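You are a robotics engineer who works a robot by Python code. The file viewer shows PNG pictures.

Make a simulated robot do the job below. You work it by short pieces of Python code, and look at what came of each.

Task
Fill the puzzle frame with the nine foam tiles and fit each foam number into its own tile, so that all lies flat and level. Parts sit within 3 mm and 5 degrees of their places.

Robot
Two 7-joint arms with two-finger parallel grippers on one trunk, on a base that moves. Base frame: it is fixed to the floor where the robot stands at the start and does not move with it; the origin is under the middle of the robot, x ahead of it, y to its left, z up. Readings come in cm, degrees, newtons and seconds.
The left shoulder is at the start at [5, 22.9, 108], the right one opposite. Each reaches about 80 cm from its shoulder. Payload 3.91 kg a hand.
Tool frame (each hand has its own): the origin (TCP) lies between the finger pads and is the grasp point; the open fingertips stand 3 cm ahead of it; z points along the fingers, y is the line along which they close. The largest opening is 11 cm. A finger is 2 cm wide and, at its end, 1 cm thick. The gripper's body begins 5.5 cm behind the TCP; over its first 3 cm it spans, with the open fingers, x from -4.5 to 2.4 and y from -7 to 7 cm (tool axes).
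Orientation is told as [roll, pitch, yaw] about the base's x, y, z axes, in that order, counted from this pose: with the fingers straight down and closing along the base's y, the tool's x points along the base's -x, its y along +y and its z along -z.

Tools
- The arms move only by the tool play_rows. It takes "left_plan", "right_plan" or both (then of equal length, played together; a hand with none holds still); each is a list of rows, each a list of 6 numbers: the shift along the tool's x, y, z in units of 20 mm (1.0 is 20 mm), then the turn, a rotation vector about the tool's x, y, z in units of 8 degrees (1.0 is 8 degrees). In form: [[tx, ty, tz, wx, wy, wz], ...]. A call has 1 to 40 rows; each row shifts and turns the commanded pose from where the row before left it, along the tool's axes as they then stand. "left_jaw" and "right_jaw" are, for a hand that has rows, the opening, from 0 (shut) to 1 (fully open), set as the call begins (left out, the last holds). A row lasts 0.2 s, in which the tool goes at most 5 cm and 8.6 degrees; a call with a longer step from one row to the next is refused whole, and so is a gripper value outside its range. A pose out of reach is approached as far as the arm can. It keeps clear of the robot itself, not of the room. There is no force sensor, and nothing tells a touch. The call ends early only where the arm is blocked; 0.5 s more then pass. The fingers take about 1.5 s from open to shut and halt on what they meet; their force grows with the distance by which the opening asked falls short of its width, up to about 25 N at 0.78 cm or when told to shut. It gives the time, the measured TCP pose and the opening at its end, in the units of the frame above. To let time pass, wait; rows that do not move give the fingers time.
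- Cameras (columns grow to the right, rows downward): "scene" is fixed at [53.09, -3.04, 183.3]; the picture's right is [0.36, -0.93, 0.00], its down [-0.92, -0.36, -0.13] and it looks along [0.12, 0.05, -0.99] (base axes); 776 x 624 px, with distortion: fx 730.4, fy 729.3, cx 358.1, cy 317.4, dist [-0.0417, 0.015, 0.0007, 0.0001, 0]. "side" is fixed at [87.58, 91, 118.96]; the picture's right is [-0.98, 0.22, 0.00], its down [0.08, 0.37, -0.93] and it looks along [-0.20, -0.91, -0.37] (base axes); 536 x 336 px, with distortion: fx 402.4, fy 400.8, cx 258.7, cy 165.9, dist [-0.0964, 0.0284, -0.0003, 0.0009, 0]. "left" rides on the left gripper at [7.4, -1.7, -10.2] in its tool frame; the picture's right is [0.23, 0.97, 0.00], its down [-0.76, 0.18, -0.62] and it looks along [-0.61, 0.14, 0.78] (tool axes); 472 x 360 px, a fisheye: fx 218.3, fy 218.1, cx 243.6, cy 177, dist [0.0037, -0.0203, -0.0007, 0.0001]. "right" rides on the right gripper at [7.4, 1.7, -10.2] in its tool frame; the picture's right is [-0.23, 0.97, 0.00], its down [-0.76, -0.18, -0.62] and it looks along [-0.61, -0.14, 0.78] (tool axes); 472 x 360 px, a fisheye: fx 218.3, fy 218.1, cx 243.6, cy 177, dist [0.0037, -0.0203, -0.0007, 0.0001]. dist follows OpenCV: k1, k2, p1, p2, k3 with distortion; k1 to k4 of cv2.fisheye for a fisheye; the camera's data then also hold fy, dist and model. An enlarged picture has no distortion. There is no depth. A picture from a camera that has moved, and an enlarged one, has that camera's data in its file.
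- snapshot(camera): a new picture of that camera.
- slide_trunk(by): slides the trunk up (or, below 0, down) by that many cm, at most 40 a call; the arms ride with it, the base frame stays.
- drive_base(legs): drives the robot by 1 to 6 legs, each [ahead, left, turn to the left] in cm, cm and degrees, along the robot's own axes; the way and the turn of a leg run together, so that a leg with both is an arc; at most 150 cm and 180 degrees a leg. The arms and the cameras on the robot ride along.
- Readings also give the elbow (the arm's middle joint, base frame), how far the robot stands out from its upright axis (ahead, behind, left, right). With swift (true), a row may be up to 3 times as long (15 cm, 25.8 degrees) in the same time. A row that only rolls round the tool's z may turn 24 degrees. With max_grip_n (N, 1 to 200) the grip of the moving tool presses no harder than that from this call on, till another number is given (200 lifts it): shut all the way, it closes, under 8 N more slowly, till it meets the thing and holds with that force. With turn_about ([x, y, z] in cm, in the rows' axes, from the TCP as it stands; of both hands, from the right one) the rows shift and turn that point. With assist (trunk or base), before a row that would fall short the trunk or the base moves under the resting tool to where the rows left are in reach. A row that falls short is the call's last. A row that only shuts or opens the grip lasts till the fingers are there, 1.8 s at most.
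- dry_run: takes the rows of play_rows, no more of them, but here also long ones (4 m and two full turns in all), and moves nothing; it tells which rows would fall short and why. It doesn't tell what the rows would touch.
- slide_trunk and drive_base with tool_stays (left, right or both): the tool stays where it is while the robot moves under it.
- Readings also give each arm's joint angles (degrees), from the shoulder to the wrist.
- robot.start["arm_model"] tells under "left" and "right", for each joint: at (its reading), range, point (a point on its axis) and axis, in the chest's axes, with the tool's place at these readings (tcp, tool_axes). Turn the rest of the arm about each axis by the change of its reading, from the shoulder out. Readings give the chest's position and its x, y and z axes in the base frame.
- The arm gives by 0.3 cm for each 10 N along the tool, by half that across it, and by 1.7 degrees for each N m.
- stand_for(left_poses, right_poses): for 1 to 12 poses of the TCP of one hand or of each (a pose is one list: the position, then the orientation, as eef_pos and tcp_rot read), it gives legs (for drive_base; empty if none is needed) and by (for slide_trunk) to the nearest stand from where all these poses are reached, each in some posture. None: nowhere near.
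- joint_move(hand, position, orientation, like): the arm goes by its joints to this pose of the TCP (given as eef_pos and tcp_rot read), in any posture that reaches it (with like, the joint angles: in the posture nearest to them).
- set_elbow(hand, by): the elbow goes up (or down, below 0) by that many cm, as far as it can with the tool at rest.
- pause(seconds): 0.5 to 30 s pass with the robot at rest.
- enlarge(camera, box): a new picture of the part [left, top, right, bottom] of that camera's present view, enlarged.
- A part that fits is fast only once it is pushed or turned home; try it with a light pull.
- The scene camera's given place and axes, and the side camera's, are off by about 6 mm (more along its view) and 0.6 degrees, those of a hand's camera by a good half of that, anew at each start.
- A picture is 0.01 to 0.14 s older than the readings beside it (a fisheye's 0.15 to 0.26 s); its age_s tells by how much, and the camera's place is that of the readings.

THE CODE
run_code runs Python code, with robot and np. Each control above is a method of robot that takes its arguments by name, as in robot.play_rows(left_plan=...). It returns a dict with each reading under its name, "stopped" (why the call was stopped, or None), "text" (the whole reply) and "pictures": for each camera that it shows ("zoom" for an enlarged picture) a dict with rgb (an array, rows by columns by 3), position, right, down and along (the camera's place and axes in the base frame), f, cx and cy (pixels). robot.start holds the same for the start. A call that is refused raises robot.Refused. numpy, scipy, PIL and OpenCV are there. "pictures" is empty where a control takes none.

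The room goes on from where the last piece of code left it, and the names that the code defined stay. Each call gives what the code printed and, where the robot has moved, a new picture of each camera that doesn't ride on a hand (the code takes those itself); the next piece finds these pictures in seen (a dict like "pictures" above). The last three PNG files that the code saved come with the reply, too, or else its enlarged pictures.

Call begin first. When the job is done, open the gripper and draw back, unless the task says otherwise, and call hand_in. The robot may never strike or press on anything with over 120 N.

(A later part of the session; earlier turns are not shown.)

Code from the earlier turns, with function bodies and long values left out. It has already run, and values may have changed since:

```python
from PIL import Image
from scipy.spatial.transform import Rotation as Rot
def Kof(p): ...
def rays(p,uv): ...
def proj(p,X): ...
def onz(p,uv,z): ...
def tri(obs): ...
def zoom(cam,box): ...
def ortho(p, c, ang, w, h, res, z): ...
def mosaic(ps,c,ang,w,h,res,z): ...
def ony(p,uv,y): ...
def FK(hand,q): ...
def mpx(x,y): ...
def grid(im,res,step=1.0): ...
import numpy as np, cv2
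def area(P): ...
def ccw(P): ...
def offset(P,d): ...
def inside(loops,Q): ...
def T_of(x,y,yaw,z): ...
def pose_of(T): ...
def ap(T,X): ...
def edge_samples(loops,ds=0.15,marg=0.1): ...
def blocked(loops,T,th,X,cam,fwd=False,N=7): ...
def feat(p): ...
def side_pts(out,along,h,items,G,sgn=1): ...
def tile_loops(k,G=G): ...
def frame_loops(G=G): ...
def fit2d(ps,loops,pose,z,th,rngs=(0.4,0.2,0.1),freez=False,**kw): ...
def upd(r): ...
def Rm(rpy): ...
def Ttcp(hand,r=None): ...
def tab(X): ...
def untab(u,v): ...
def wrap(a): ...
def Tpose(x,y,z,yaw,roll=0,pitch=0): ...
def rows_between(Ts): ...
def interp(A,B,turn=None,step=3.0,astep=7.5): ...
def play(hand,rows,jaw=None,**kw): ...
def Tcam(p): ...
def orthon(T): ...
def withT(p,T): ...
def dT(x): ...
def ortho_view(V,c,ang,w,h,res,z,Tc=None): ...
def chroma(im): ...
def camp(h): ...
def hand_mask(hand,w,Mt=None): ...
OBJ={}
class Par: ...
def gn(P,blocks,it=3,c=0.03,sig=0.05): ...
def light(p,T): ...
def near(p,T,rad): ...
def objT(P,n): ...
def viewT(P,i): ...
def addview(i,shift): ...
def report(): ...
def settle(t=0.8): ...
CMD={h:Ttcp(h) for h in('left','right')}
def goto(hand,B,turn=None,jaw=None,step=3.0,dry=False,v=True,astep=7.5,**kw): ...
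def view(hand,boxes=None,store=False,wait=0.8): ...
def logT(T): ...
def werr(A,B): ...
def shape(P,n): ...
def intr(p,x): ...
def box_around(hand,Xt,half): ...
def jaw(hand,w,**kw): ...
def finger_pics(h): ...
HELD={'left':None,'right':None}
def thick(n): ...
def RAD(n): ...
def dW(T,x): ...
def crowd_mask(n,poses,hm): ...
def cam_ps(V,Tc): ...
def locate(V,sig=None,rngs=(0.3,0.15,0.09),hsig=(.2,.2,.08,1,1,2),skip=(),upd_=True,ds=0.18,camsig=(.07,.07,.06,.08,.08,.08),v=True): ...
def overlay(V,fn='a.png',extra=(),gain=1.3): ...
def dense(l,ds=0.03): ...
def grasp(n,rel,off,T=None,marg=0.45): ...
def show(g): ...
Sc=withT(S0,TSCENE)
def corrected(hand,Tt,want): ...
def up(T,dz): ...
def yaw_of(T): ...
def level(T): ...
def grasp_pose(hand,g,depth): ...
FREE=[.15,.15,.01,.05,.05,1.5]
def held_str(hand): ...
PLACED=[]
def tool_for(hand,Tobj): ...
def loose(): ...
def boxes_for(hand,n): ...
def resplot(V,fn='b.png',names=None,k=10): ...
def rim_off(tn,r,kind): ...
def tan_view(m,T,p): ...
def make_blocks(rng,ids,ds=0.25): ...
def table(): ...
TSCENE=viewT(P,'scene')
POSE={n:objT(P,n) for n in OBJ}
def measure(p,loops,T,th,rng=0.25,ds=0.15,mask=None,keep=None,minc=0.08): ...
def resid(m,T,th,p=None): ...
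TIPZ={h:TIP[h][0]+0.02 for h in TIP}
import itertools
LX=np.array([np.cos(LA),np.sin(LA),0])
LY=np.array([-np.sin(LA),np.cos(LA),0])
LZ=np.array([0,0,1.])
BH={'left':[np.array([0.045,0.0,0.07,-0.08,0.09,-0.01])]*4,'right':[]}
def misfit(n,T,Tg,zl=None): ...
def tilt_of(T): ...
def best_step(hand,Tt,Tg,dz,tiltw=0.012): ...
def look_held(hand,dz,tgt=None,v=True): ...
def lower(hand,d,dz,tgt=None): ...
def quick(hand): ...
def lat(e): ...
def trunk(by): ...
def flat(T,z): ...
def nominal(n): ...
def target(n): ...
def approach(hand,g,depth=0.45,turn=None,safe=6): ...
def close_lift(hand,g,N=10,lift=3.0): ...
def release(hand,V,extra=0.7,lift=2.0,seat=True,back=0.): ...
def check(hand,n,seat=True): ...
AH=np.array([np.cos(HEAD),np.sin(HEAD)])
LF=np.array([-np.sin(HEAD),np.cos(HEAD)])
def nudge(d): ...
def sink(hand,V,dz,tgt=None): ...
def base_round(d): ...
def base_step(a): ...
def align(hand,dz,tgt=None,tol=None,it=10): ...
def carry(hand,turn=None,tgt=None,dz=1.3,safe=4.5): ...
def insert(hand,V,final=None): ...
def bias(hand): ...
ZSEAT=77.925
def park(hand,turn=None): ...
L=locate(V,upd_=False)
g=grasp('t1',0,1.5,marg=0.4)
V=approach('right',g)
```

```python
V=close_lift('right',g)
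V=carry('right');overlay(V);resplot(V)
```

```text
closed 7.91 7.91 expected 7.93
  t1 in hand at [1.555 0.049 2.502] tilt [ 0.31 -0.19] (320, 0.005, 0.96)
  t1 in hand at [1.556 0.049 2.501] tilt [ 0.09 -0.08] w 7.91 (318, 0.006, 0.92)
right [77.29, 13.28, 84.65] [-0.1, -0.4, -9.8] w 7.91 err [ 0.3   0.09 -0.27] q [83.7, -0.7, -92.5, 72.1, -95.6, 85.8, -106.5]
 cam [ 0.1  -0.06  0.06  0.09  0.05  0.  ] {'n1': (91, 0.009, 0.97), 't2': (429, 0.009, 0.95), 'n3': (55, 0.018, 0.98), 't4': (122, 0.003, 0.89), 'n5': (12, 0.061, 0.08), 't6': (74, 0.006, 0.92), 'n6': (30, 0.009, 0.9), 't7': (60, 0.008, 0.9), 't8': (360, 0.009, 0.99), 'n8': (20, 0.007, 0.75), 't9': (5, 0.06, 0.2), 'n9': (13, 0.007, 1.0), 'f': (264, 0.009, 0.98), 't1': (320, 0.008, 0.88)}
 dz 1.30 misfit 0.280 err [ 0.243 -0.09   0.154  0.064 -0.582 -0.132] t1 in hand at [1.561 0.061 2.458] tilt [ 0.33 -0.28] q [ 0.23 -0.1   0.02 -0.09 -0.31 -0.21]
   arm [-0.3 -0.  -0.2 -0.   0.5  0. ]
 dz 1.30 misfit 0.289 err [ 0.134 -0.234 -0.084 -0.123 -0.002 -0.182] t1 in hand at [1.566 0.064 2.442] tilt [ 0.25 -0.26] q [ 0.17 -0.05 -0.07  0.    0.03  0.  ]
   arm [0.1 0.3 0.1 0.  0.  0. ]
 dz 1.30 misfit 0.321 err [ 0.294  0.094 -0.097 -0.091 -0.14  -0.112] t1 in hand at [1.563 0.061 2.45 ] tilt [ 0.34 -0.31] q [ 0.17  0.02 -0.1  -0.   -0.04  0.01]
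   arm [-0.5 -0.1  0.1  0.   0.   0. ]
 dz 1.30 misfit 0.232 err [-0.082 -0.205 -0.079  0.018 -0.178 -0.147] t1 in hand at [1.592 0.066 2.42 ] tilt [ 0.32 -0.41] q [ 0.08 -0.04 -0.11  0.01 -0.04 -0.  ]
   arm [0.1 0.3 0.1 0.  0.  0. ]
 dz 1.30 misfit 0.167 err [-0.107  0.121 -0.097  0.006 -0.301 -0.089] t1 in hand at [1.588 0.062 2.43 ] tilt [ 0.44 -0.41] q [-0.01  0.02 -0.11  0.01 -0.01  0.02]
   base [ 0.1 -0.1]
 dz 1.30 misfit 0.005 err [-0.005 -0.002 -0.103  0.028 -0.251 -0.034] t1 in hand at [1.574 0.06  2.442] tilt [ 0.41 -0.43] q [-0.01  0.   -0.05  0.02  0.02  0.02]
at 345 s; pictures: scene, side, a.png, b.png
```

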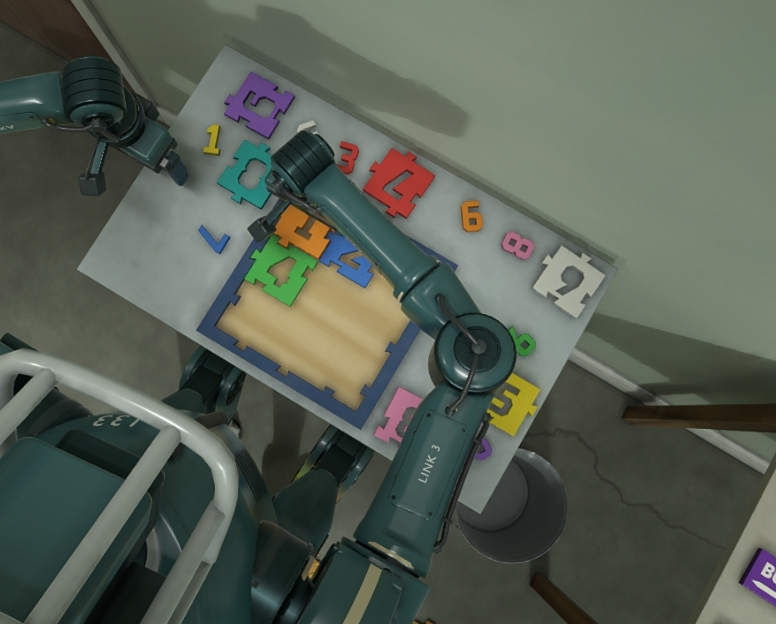

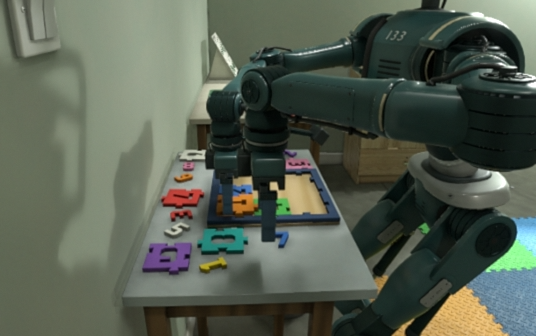

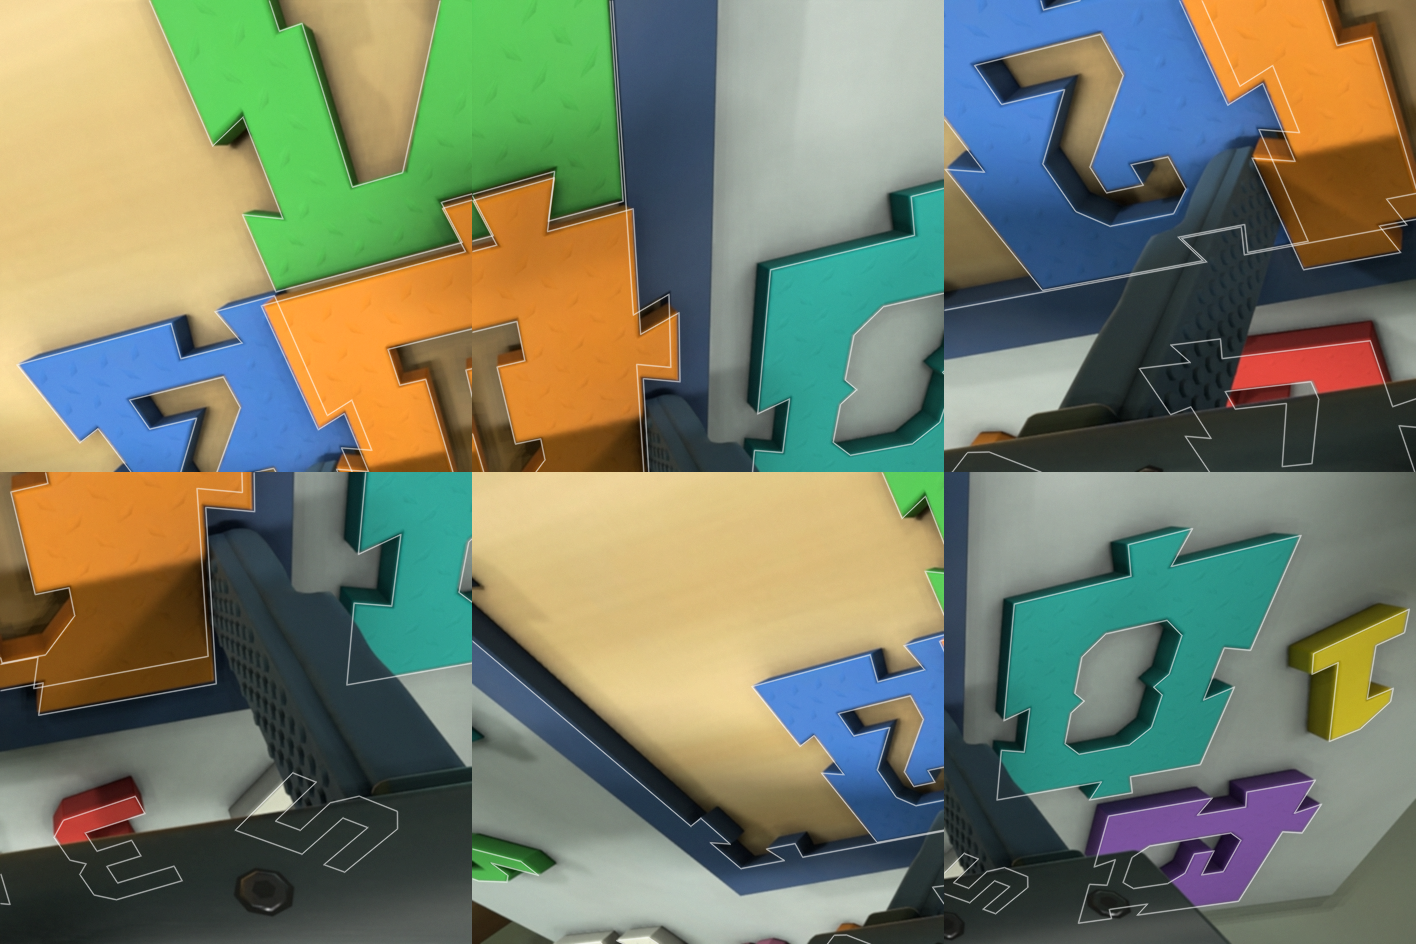

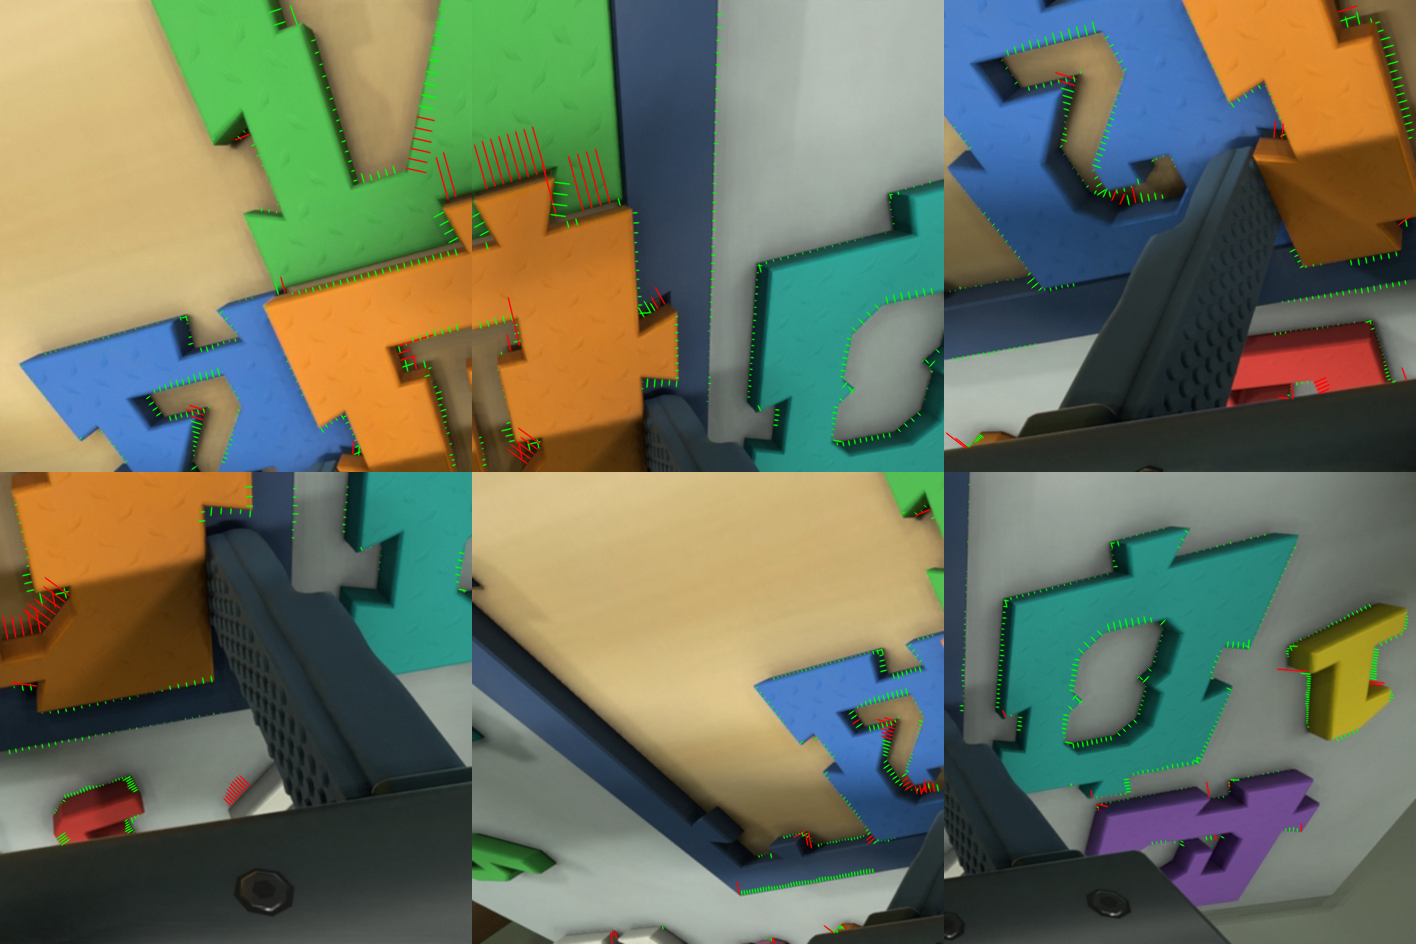

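```python
def look_held(hand,dz,tgt=None,v=True):
    n,Th=HELD[hand];V=view(hand,boxes_for(hand,n));L=locate(V,loose(),hsig=(.08,.08,.05,1,1,1),v=v)
    s=werr(HELD[hand][1],Th);slip=abs(s[:3]).max()>0.13 or abs(s[3:]).max()>(1.2 if n[0]=='t' else 2.5)
    if not slip: HELD[hand]=(n,Th);L['poses'][n]=L['Tt']@Th
    Tg=tgt if tgt is not None else target(n);e=werr(L['poses'][n],up(Tg,dz));V['m']=misfit(n,L['poses'][n],Tg);V['slip']=slip
    print(' dz %.2f misfit %.3f err'%(dz,V['m']),e.round(3),'SLIP' if slip else 'shift',s.round(2),'q',(werr(L['Tt'],CMD[hand])-bias(hand))[:3].round(2));return V,L,e
def note_bias(hand,Tt,fresh=False):
    b=werr(Tt,CMD[hand])
    if fresh:
        old=bias(hand)[:3];BH[hand]=[np.r_[b[:3]*0.75+old*0.25,x[3:]] for x in BH[hand][-12:]]
    BH[hand].append(b)
import inspect
def align(hand,dz,tgt=None,tol=None,it=10,fresh=True):
    n=HELD[hand][0];tol=tol or (0.03 if n[0]=='t' else 0.02);last='arm';rot=0
    for i in range(it):
        V,L,e=look_held(hand,dz,tgt,v=(i==0))
        if last=='arm': note_bias(hand,L['Tt'],fresh and i==0)
        el=lat(e);T=L['poses'][n];Tg=tgt if tgt is not None else target(n)
        c=np.array([[0,0,-thick(n)*0.7]]);d=(ap(Tg,c)-ap(T,c))[0,:2]
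        tl=0.5 if n[0]=='t' else 0.8;t_=tol*(1+max(0,i-4)*0.15)
        r=-np.round(el[3:]/0.5)*0.5*np.r_[abs(el[3:5])>tl,abs(el[5])>0.29]*(rot<3)
        if i==it-1 or (not r.any() and np.linalg.norm(d)<t_): break
        a,res=base_round(d)
        if not r.any() and np.linalg.norm(res)<t_*0.85 and np.linalg.norm(d)<0.45:
            print('   base',a);base_step(a);last='base';continue
        rot+=r.any();rw=r[0]*LX+r[1]*LY+r[2]*LZ
        Tt=L['Tt'];T2=dW(Tt,np.r_[0,0,0,0,0,r[2]])@HELD[hand][1];d2=(ap(Tg,c)-ap(T2,c))[0,:2]
        c0=np.round(np.array([d2@LX[:2],d2@LY[:2]])/0.1);best=None
        for p_,q_ in itertools.product((-2,-1,0,1,2),repeat=2):
            s=0.1*((c0[0]+p_)*LX+(c0[1]+q_)*LY)
            cost=np.linalg.norm(base_round(d2-s[:2])[1])+0.007*np.hypot(p_,q_)
            if best is None or cost<best[0]: best=(cost,s)
        s=best[1]+LZ*np.round(-e[2]/0.1)*0.1;T3=dW(Tt,np.r_[s,rw]);T3[:3,3]-=np.cross(np.radians(rw),Tt[:3,2])*3.3
        print('   arm',lat(np.r_[s,rw]).round(1));goto(hand,dW(T3,-bias(hand)),v=False,step=0.5);last='arm'
    V['e']=e;V['dz']=dz+e[2]
    return V
def carry(hand,turn=None,tgt=None,dz=1.4,safe=4.5):
    n=HELD[hand][0];Tg=tgt if tgt is not None else target(n);W=level(tool_for(hand,up(Tg,safe)))
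    if CMD[hand][2,3]<W[2,3]-0.3: goto(hand,up(CMD[hand],W[2,3]-CMD[hand][2,3]),v=False)
    d=goto(hand,W,turn,dry=True)
    if 'every row' not in d: raise RuntimeError(d)
    goto(hand,W,turn,step=2.5,astep=6)
    goto(hand,dW(tool_for(hand,up(Tg,dz+0.1)),-bias(hand)),step=0.8,v=False)
    return align(hand,dz,tgt)
trunk(0.25)
n,Th=HELD['right'];Th=Th.copy();Th[:3,3]=[1.556,0.049,2.501]
yaw_=np.arctan2(Th[1,1],Th[0,1]);Th[:3,:3]=Rot.from_euler('xy',[-0.13,-0.2],degrees=True).as_matrix()@np.array([[-np.sin(yaw_),np.cos(yaw_),0],[np.cos(yaw_),np.sin(yaw_),0],[0,0,-1]]);print(Th,HELD['right'][1],np.linalg.det(Th))
HELD['right']=(n,Th);print(held_str('right'))
V=align('right',1.4,fresh=False)
```

```text
[[ 0.    -1.     0.003  1.556]
 [-1.    -0.    -0.002  0.049]
 [ 0.002 -0.003 -1.     2.501]
 [ 0.     0.     0.     1.   ]] [[ 0.    -1.     0.007  1.574]
 [-1.    -0.    -0.008  0.06 ]
 [ 0.008 -0.007 -1.     2.442]
 [ 0.     0.     0.     1.   ]] 1.0000000000000004
t1 in hand at [1.556 0.049 2.501] tilt [ 0.2  -0.13]
 cam [ 0.04 -0.02 -0.12  0.01  0.07  0.02] {'n1': (91, 0.009, 0.97), 't2': (417, 0.009, 0.94), 'n3': (52, 0.015, 0.98), 't4': (85, 0.006, 0.91), 'n5': (10, 0.065, 0.0), 't6': (68, 0.005, 0.96), 'n6': (22, 0.006, 1.0), 't7': (57, 0.006, 0.86), 't8': (353, 0.01, 0.99), 'n8': (12, 0.011, 0.75), 't9': (5, 0.063, 0.2), 'n9': (17, 0.017, 0.76), 'f': (257, 0.009, 0.98), 't1': (320, 0.009, 0.86)}
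 dz 1.40 misfit 0.024 err [ 0.01  -0.013 -0.014 -0.251  0.004 -0.042] shift [ 0.01  0.01 -0.05 -0.23 -0.18  0.06] q [-0.01  0.   -0.05]
at 346 s; pictures: scene, side, 1320_zoom.png, 1321_zoom.png, 1322_zoom.png
```

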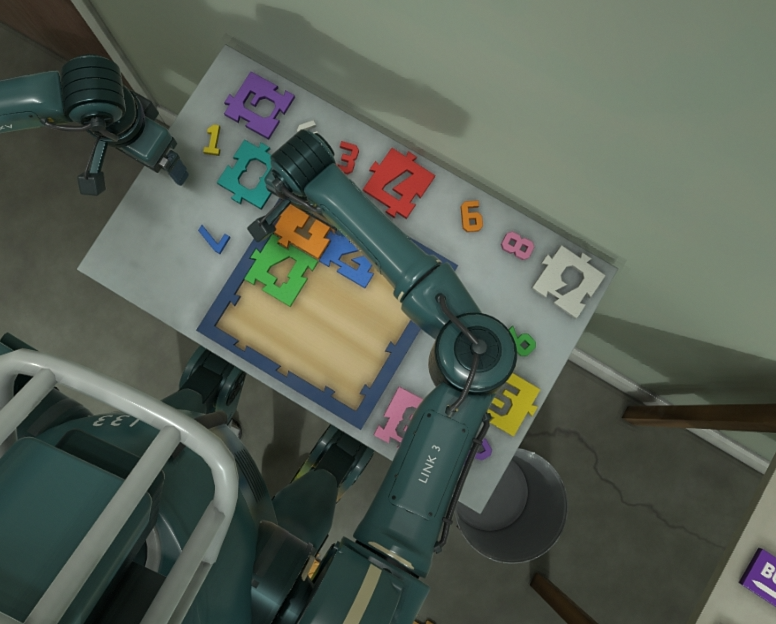

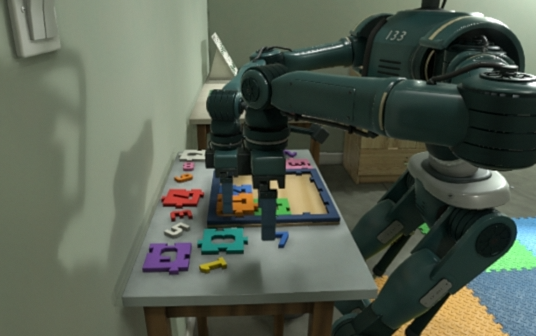

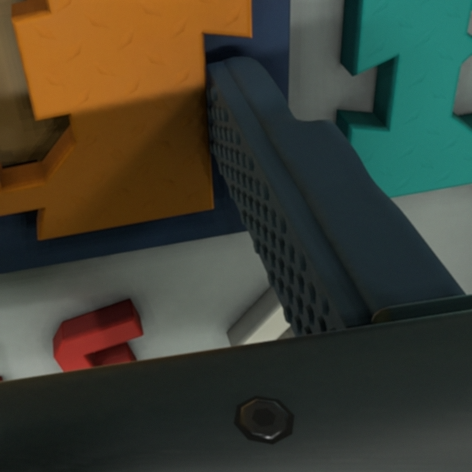

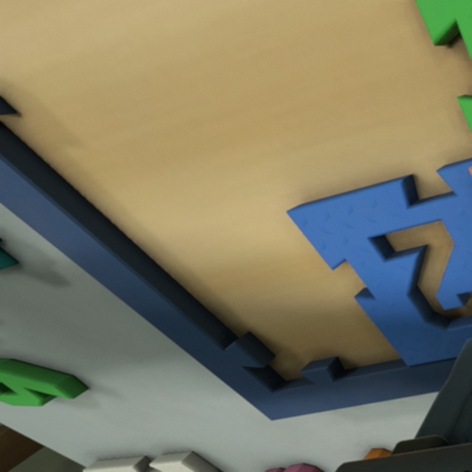

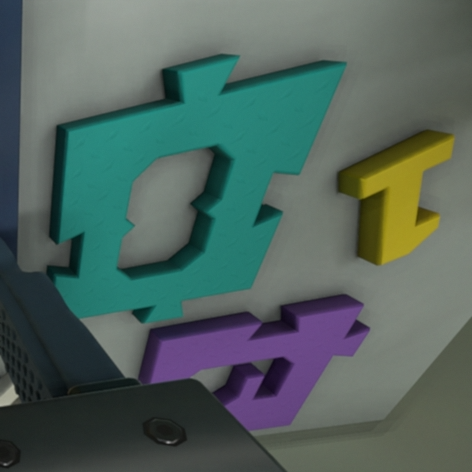

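```python
V=insert('right',V)
if V['ok']: V=release('right',V,back=V['back'])
overlay(V)
```

```text
dz 0.80 misfit 0.033 err [ 0.006 -0.026  0.022 -0.228  0.003 -0.028] shift [ 0.01  0.01 -0.05 -0.14 -0.21  0.1 ] q [-0.01 -0.01 -0.  ]
 dz 0.54 misfit 0.025 err [ 0.001 -0.02   0.028 -0.214  0.018 -0.012] shift [ 0.01  0.01 -0.05 -0.09 -0.18  0.13] q [-0.02 -0.01  0.  ]
 cam [ 0.03 -0.16 -0.01  0.03 -0.05  0.03] {'t1': (268, 0.007, 0.89), 'n1': (92, 0.006, 0.97), 't2': (425, 0.009, 0.94), 'n3': (75, 0.015, 0.96), 't4': (80, 0.008, 0.93), 'n4': (11, 0.006, 0.73), 'n5': (33, 0.05, 0.39), 't6': (92, 0.006, 0.98), 't7': (81, 0.006, 0.93), 't8': (374, 0.011, 0.99), 'n8': (22, 0.006, 0.82), 't9': (8, 0.06, 0.25), 'n9': (26, 0.029, 0.58), 'f': (259, 0.008, 0.94)}
t1 lies at [-0.008  0.004  0.16   0.1    0.812 -0.224]
at 353 s; pictures: scene, side, a.png
```

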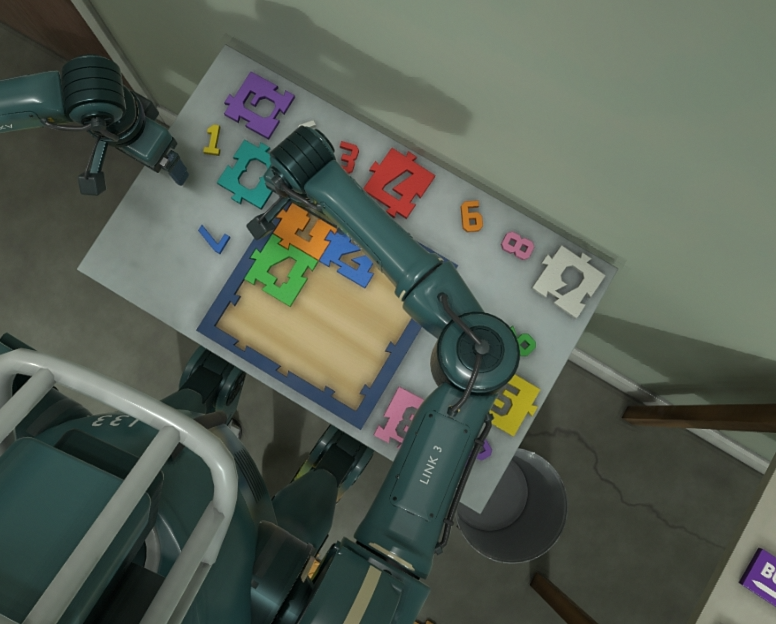

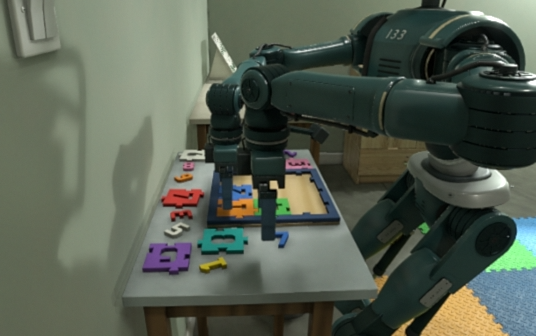

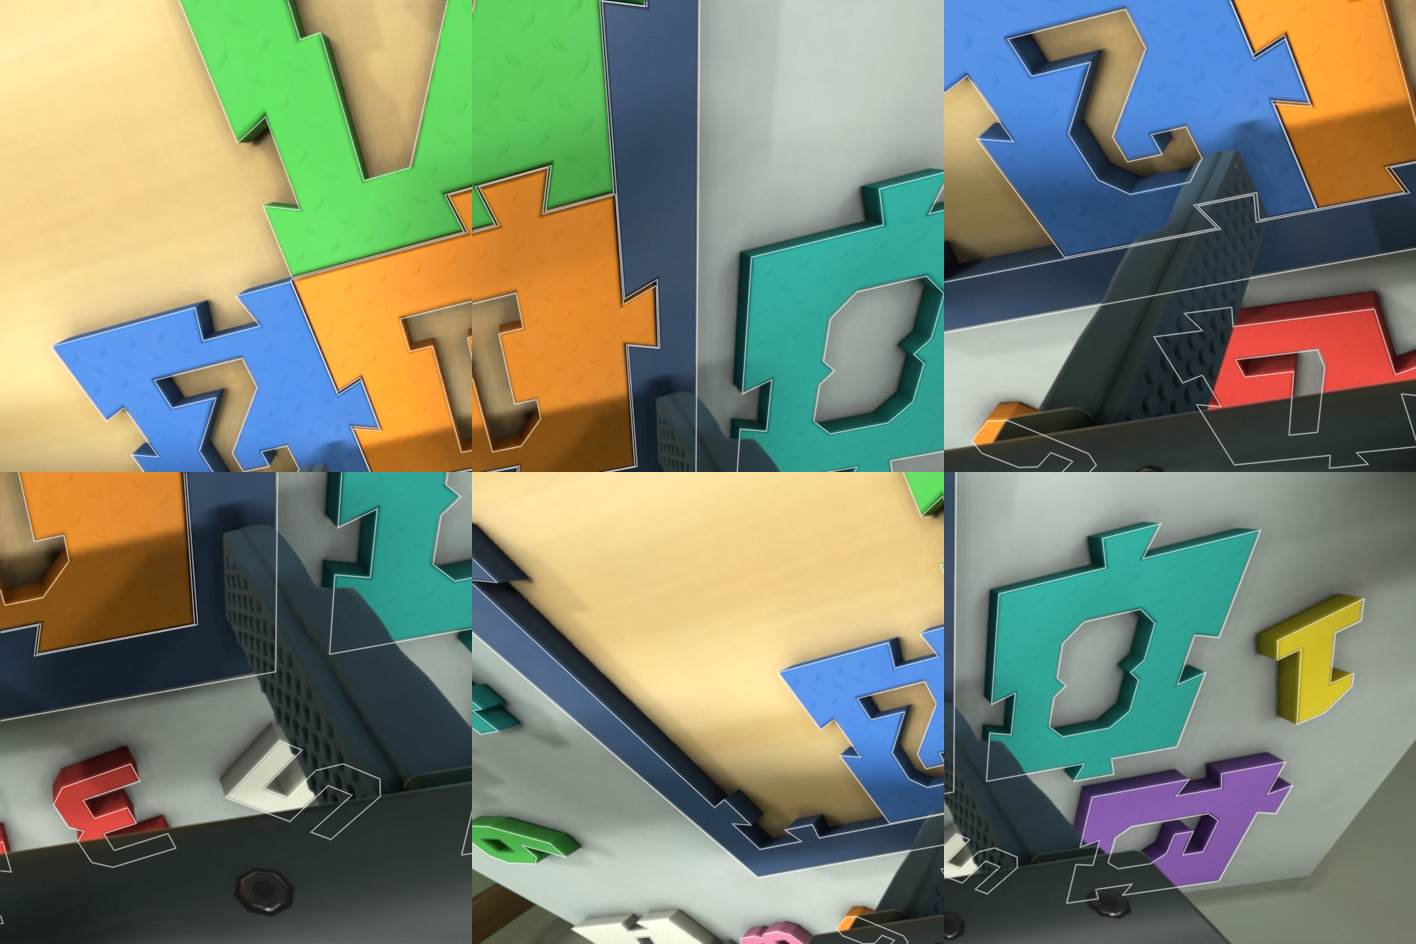

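```python
park('right')
goto('left',Tpose(*untab(-30,-14),96,-9.6))
def side_frame(fn='a.png'):
    ims=[zoom('side',b)['rgb'] for b in([205,165,295,221],[255,165,345,221],[205,180,295,236],[255,180,345,236])]
    H=min(i.shape[0] for i in ims);W=min(i.shape[1] for i in ims);ims=[i[:H,:W] for i in ims]
    Image.fromarray(np.vstack([np.hstack(ims[:2]),np.hstack(ims[2:])])).resize((W*3,H*3),Image.BICUBIC).save(fn)
side_frame()
def scene_view(u0=-0.3,v0=-5,half=15):
    q=proj(Sc,[np.r_[untab(u0+a,v0+b),78] for a in(-half,half) for b in(-half,half)]);lo=q.min(0);hi=q.max(0);ps=[]
    for y in np.arange(lo[1],hi[1]-14,90):
        for x in np.arange(lo[0],hi[0]-14,115): ps.append(zoom('scene',[x,y,x+129,y+104]))
    return dict(hand='scene',ps=ps)
VS=scene_view();Image.fromarray(mosaic(cam_ps(VS,TSCENE),POSE['f'][:2,3],pose_of(POSE['f'])[2],29,29,0.02,ZSEAT)).save('b.png')
```

```text
right [64.0, -22.95, 88.79] [-0.2, 0.0, -9.7] w 8.59 err [ 0.26  0.13 -0.21] q [85.7, 69.6, -89.1, 117.8, -92.8, 88.2, -131.4]
left [63.07, 38.05, 96.26] [-0.1, -0.1, -9.6] w 9.5 err [0.17 0.14 0.26] q [94.7, 83.3, -81.2, 139.4, -79.3, 98.1, -123.4]
at 359 s; pictures: scene, side, a.png, b.png
```

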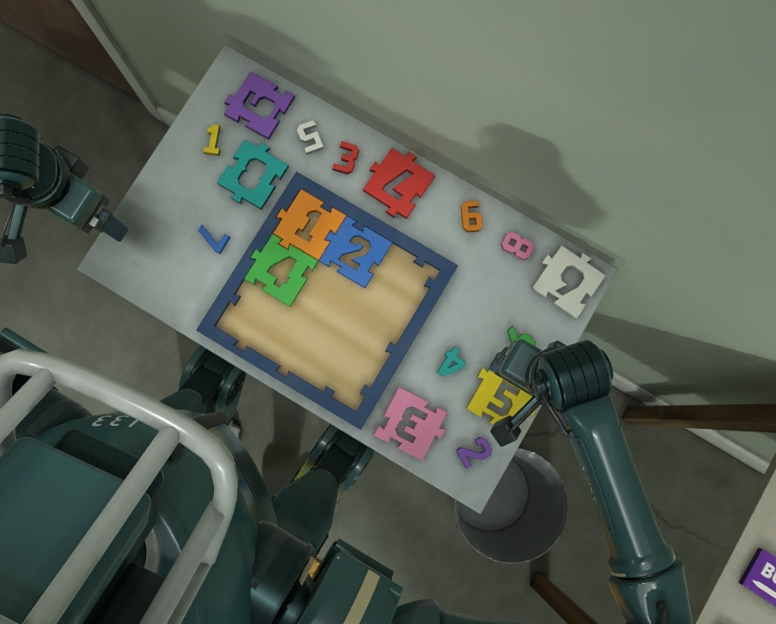

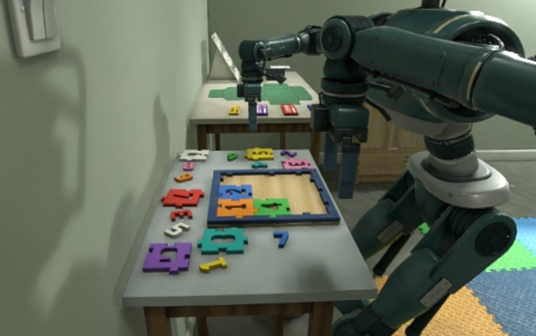

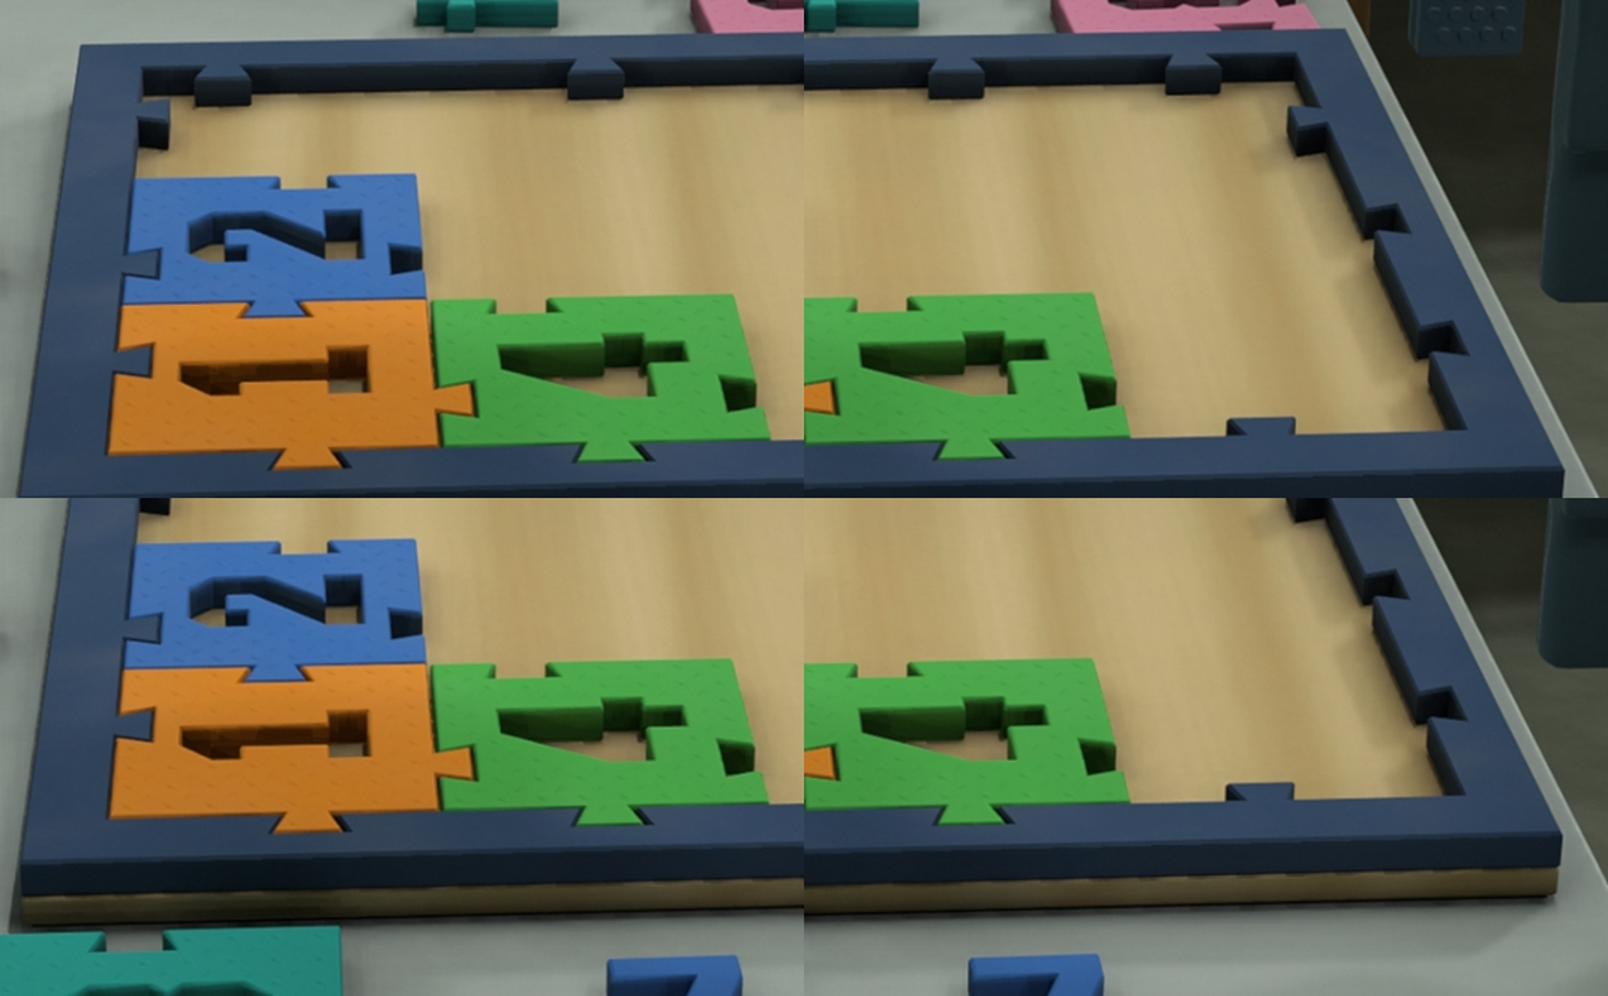

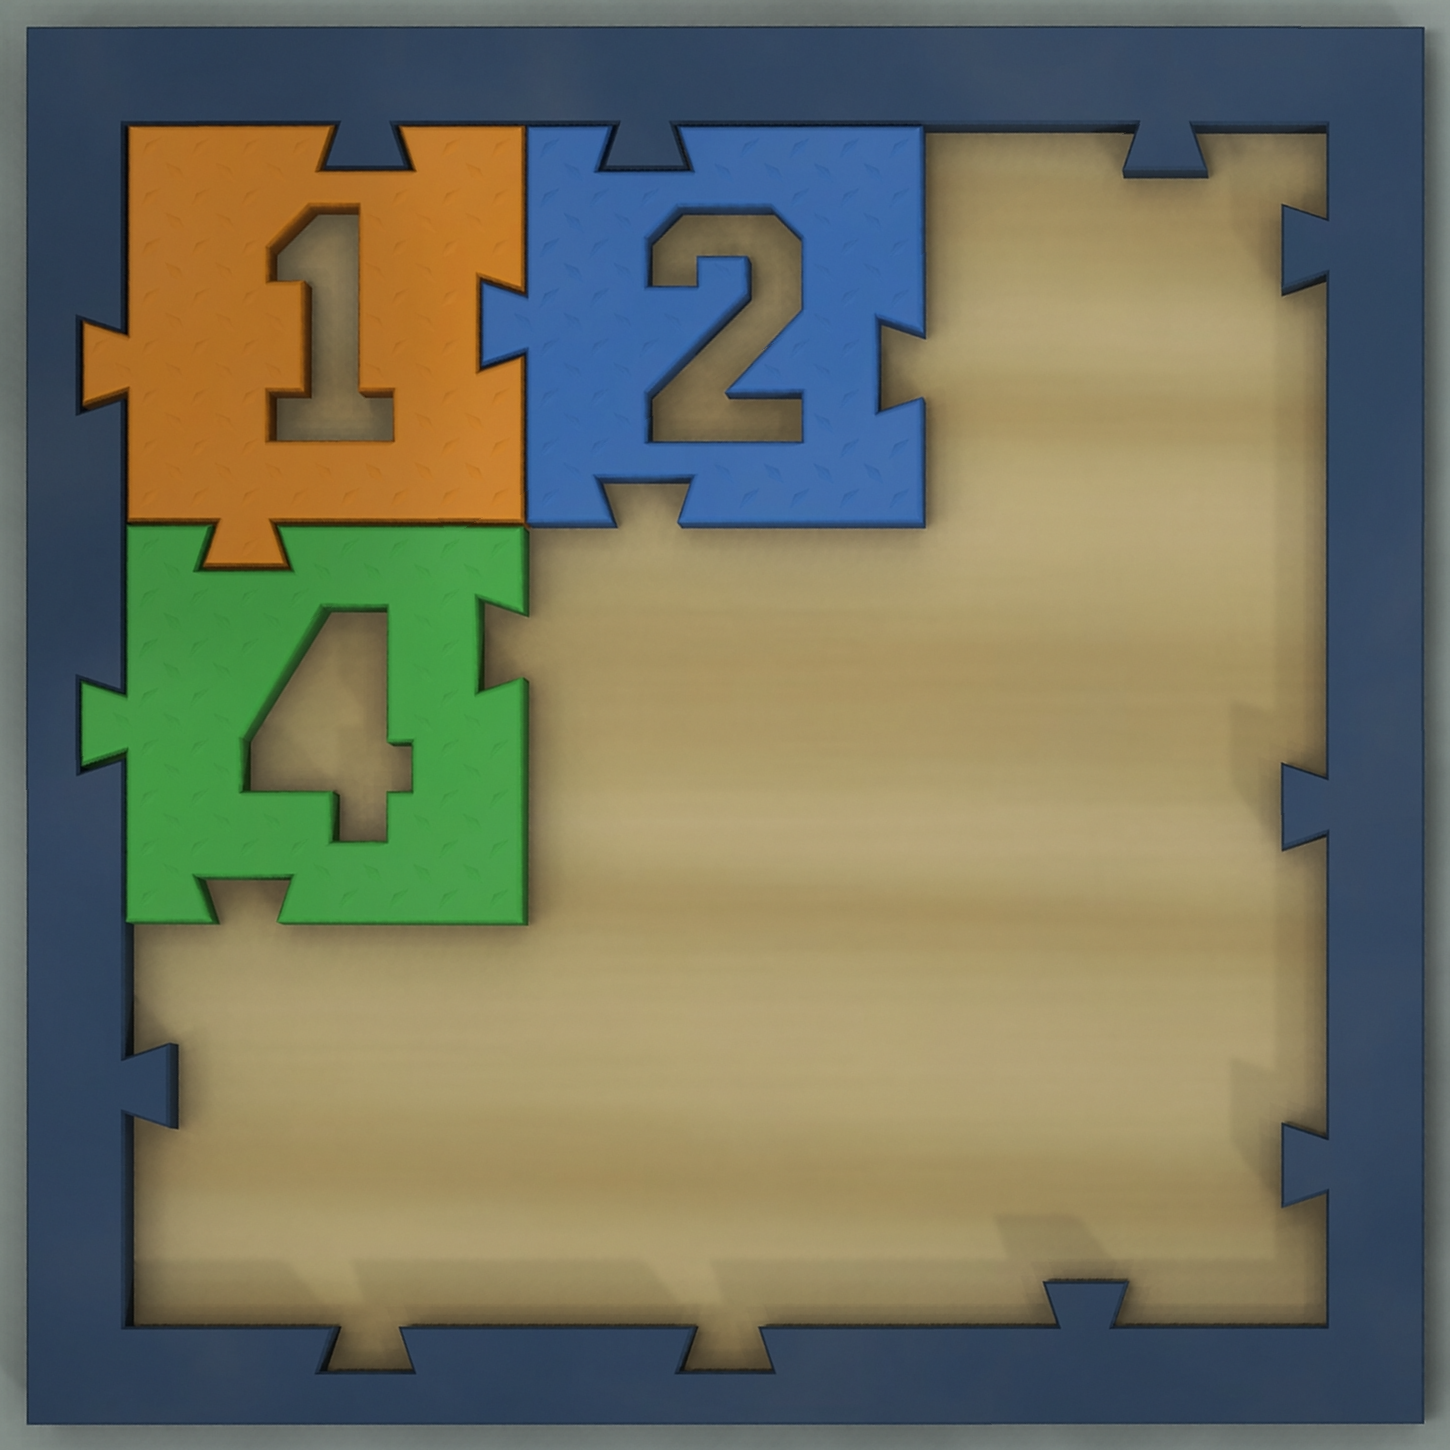

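```python
def crowd_mask(n,poses,hm):
    others=[(m,T) for m,T in poses.items() if m!=n and np.linalg.norm(T[:2,3]-poses[n][:2,3])<RAD(m)+RAD(n)+3]
    def mask(p,X,q):
        ok=hm(p,X,q) if hm else np.ones(len(X),bool)
        for m,T in others:
            L=[offset(l,0.17) for l in OBJ[m]['loops']];Tu=T.copy();Tu[:3,3]+=T[:3,2]*0.12
            k=np.where(ok)[0]
            if len(k):
                ok[k]&=~blocked(L,Tu,thick(m)+0.12,X[k],p['position'],N=5)
                x=ap(np.linalg.inv(T),X[k]);ok[k]&=~((x[:,2]<0.38)&(x[:,2]>-thick(m)-0.2)&inside([offset(l,0.22) for l in OBJ[m]['loops']],x[:,:2]))
        return ok
    return mask
POSE['t1']=flat(POSE['t1'],ZSEAT)
def scene_fit(VS,upd_=True,extra={}):
    L=locate(VS,{**{n:[.08,.08,.003,.02,.02,0.7] for n in PLACED},'f':[.05,.05,.002,.01,.01,.2],**extra},upd_=False,rngs=(0.2,0.1),v=False)
    D=POSE['f']@np.linalg.inv(L['poses']['f']);print('frame seen off by',werr(L['poses']['f'],POSE['f']).round(3))
    for n in PLACED:
        T=D@L['poses'][n];ref=nominal(n) if n[0]=='t' else target(n)
        print(n,'scene',werr(T,ref)[[0,1,5]].round(3),'kept',werr(POSE[n],ref)[[0,1,5]].round(3),L['q'].get(n))
        if upd_: POSE[n]=flat(T,ZSEAT)
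scene_fit(VS)
g=grasp('t5',0,1.2);show(g);V=approach('right',g);V=close_lift('right',g)
V=carry('right');overlay(V)
```

```text
frame seen off by [ 0.006  0.003  0.001  0.002 -0.003  0.017]
t2 scene [ 0.034  0.012 -0.067] kept [ 0.042 -0.017 -0.027] (262, 0.006, 0.97)
t4 scene [ 0.037  0.017 -0.174] kept [ 0.058  0.023 -0.296] (218, 0.004, 0.92)
t1 scene [ 0.03  -0.015 -0.363] kept [-0.008  0.004 -0.224] (110, 0.005, 0.99)
t5 rel 0 w 9.72 overlap [-0.45  0.45] safe 0.0 room {} hand yaw -9.8 at [29.468 -3.98 ]
right [62.95, -22.32, 85.27] [-0.1, -0.3, -9.8] w 10.59 err [ 0.1   0.13 -0.23] q [84.9, 69.9, -95.3, 119.6, -96.8, 82.0, -129.2]
 hover err [-0.28  0.18 -0.09 -0.15 -0.25 -0.09] w 10.59 (431, 0.009, 0.94)
Traceback (most recent call last):
  File "code49", line 23, in <module>
    g=grasp('t5',0,1.2);show(g);V=approach('right',g);V=close_lift('right',g)
                                  ~~~~~~~~^^^^^^^^^^^
  File "code39", line 27, in approach
    if abs(e[:2]).max()>0.25 or abs(e[2])>0.3: raise RuntimeError('hover off')
                                               ^^^^^^^^^^^^^^^^^^^^^^^^^^^^^^^
RuntimeError: hover off
at 361 s; pictures: scene, side, 1376_zoom.png, 1377_zoom.png, 1378_zoom.png
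```

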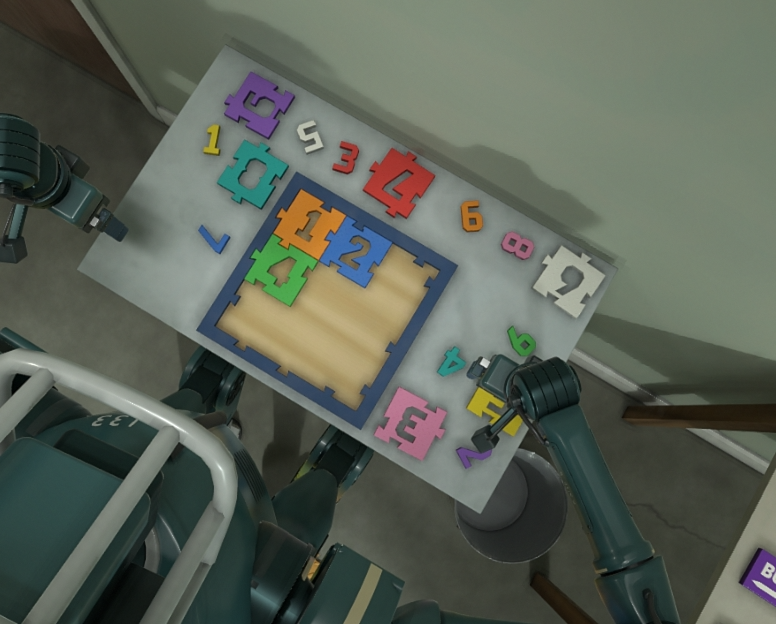

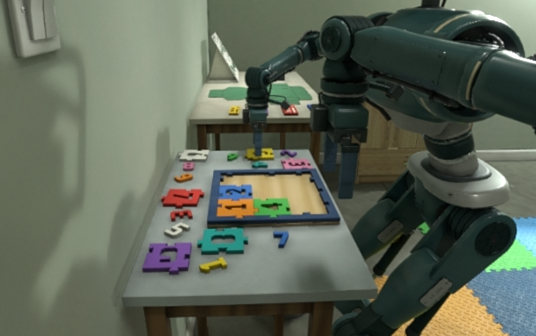

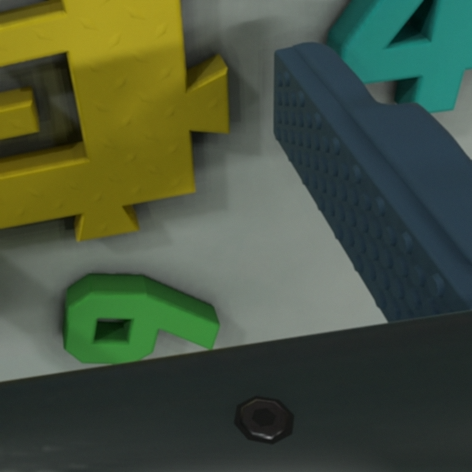

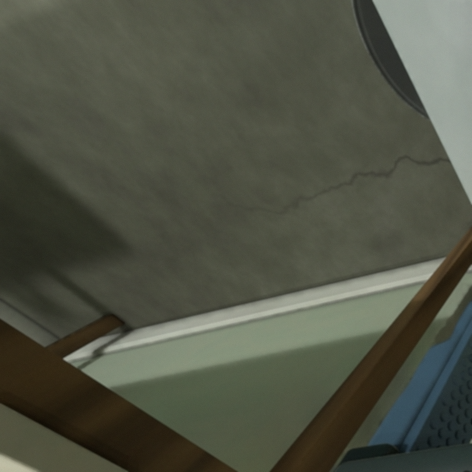

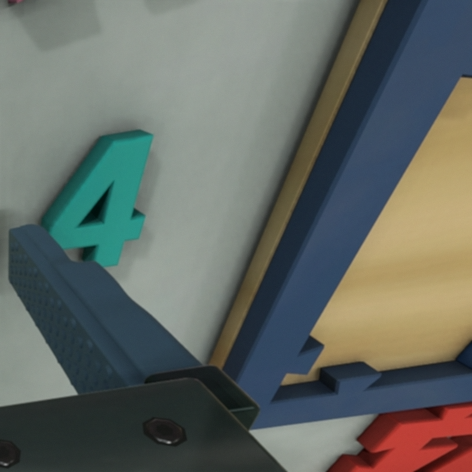

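```python
def approach(hand,g,depth=0.45,turn=None,safe=6):
    n=g['n'];W=grasp_pose(hand,g,depth);fr={n:FREE,**{m:s for m,s in loose().items() if m!=n}}
    if CMD[hand][2,3]<W[2,3]+safe-0.5: goto(hand,up(CMD[hand],W[2,3]+safe-CMD[hand][2,3]),v=False)
    d=goto(hand,up(W,safe),turn,dry=True)
    if 'every row' not in d: raise RuntimeError(d)
    goto(hand,up(W,safe),turn,jaw=min(1,(g['w']+2*g['marg'])/11),max_grip_n=10)
    for i in range(4):
        goto(hand,dW(up(W,1.7),-bias(hand)),step=1.5,v=False)
        V=view(hand,boxes_for(hand,n));L=locate(V,fr,v=False);W=grasp_pose(hand,g,depth);e=werr(L['Tt'],up(W,1.7));print(' hover err',e.round(2),'w',V['w'],L['q'].get(n));note_bias(hand,L['Tt'],i==0)
        if abs(e[:3]).max()<0.22: break
    else: raise RuntimeError('hover off')
    if L['q'][n][2]<0.7: raise RuntimeError('poor fit')
    goto(hand,dW(W,-bias(hand)),step=0.5,v=False)
    for i in range(4):
        V=view(hand,boxes_for(hand,n));L=locate(V,fr,v=False);W=grasp_pose(hand,g,depth);e=werr(L['Tt'],W);print(' grip err',e.round(2),L['q'].get(n));note_bias(hand,L['Tt'])
        if abs(e[:2]).max()<0.11 and abs(e[2])<0.2 and abs(e[3:]).max()<0.45 or i==3: break
        goto(hand,dW(W,-(bias(hand)+BH[hand][-1])/2),v=False)
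    if abs(e[2])>0.05: trunk(-round(e[2],1))
    return V
V=approach('right',g,safe=2);V=close_lift('right',g)
V=carry('right');overlay(V)
```

```text
right [63.05, -22.35, 81.22] [-0.1, -0.2, -9.8] w 10.59 err [ 0.19  0.08 -0.28] q [79.9, 68.7, -97.4, 117.6, -101.5, 76.8, -129.0]
 hover err [-0.16  0.12 -0.07 -0.14 -0.25 -0.09] w 10.59 (432, 0.009, 0.94)
 grip err [-0.04  0.    0.07 -0.18 -0.23 -0.07] (397, 0.007, 0.93)
 closed 9.71 9.71 expected 9.72
  t5 in hand at [1.18  0.051 2.437] tilt [-0.2  -0.11] (363, 0.007, 0.95)
  t5 in hand at [1.191 0.048 2.424] tilt [-0.45 -0.51] w 9.71 (362, 0.01, 0.92)
right [67.67, 6.92, 84.63] [-0.1, 0.1, -10.4] w 9.71 err [ 0.31  0.17 -0.23] q [81.9, 17.0, -92.4, 104.4, -98.5, 87.3, -91.2]
 cam [ 0.01  0.01 -0.    0.01 -0.05  0.05] {'n1': (32, 0.004, 0.91), 't2': (69, 0.012, 0.86), 't3': (55, 0.004, 0.95), 't4': (209, 0.008, 0.92), 'n4': (63, 0.014, 0.81), 't6': (10, 0.004, 0.8), 'n7': (52, 0.01, 1.0), 't8': (65, 0.008, 0.91), 'n9': (6, 0.03, 0.67), 'f': (318, 0.01, 0.91), 't5': (363, 0.014, 0.91)}
 dz 1.40 misfit 0.258 err [ 0.243 -0.096  0.183  0.124  0.251  0.028] shift [ 0.01  0.01 -0.03 -0.19 -0.21  0.01] q [ 0.25 -0.1   0.08]
   arm [ 0.   0.3 -0.2  0.   0.  -0. ]
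 dz 1.40 misfit 0.233 err [ 0.129  0.19  -0.019  0.108  0.208  0.034] shift [ 0.01  0.01 -0.03 -0.16 -0.18  0.02] q [-0.01  0.01 -0.  ]
   base [-0.1 -0.2]
 dz 1.40 misfit 0.014 err [ 0.005  0.009 -0.017  0.109  0.245  0.033] shift [ 0.01  0.01 -0.03 -0.18 -0.19  0.02] q [ 0.    0.01 -0.  ]
at 378 s; pictures: scene, side, a.png
```

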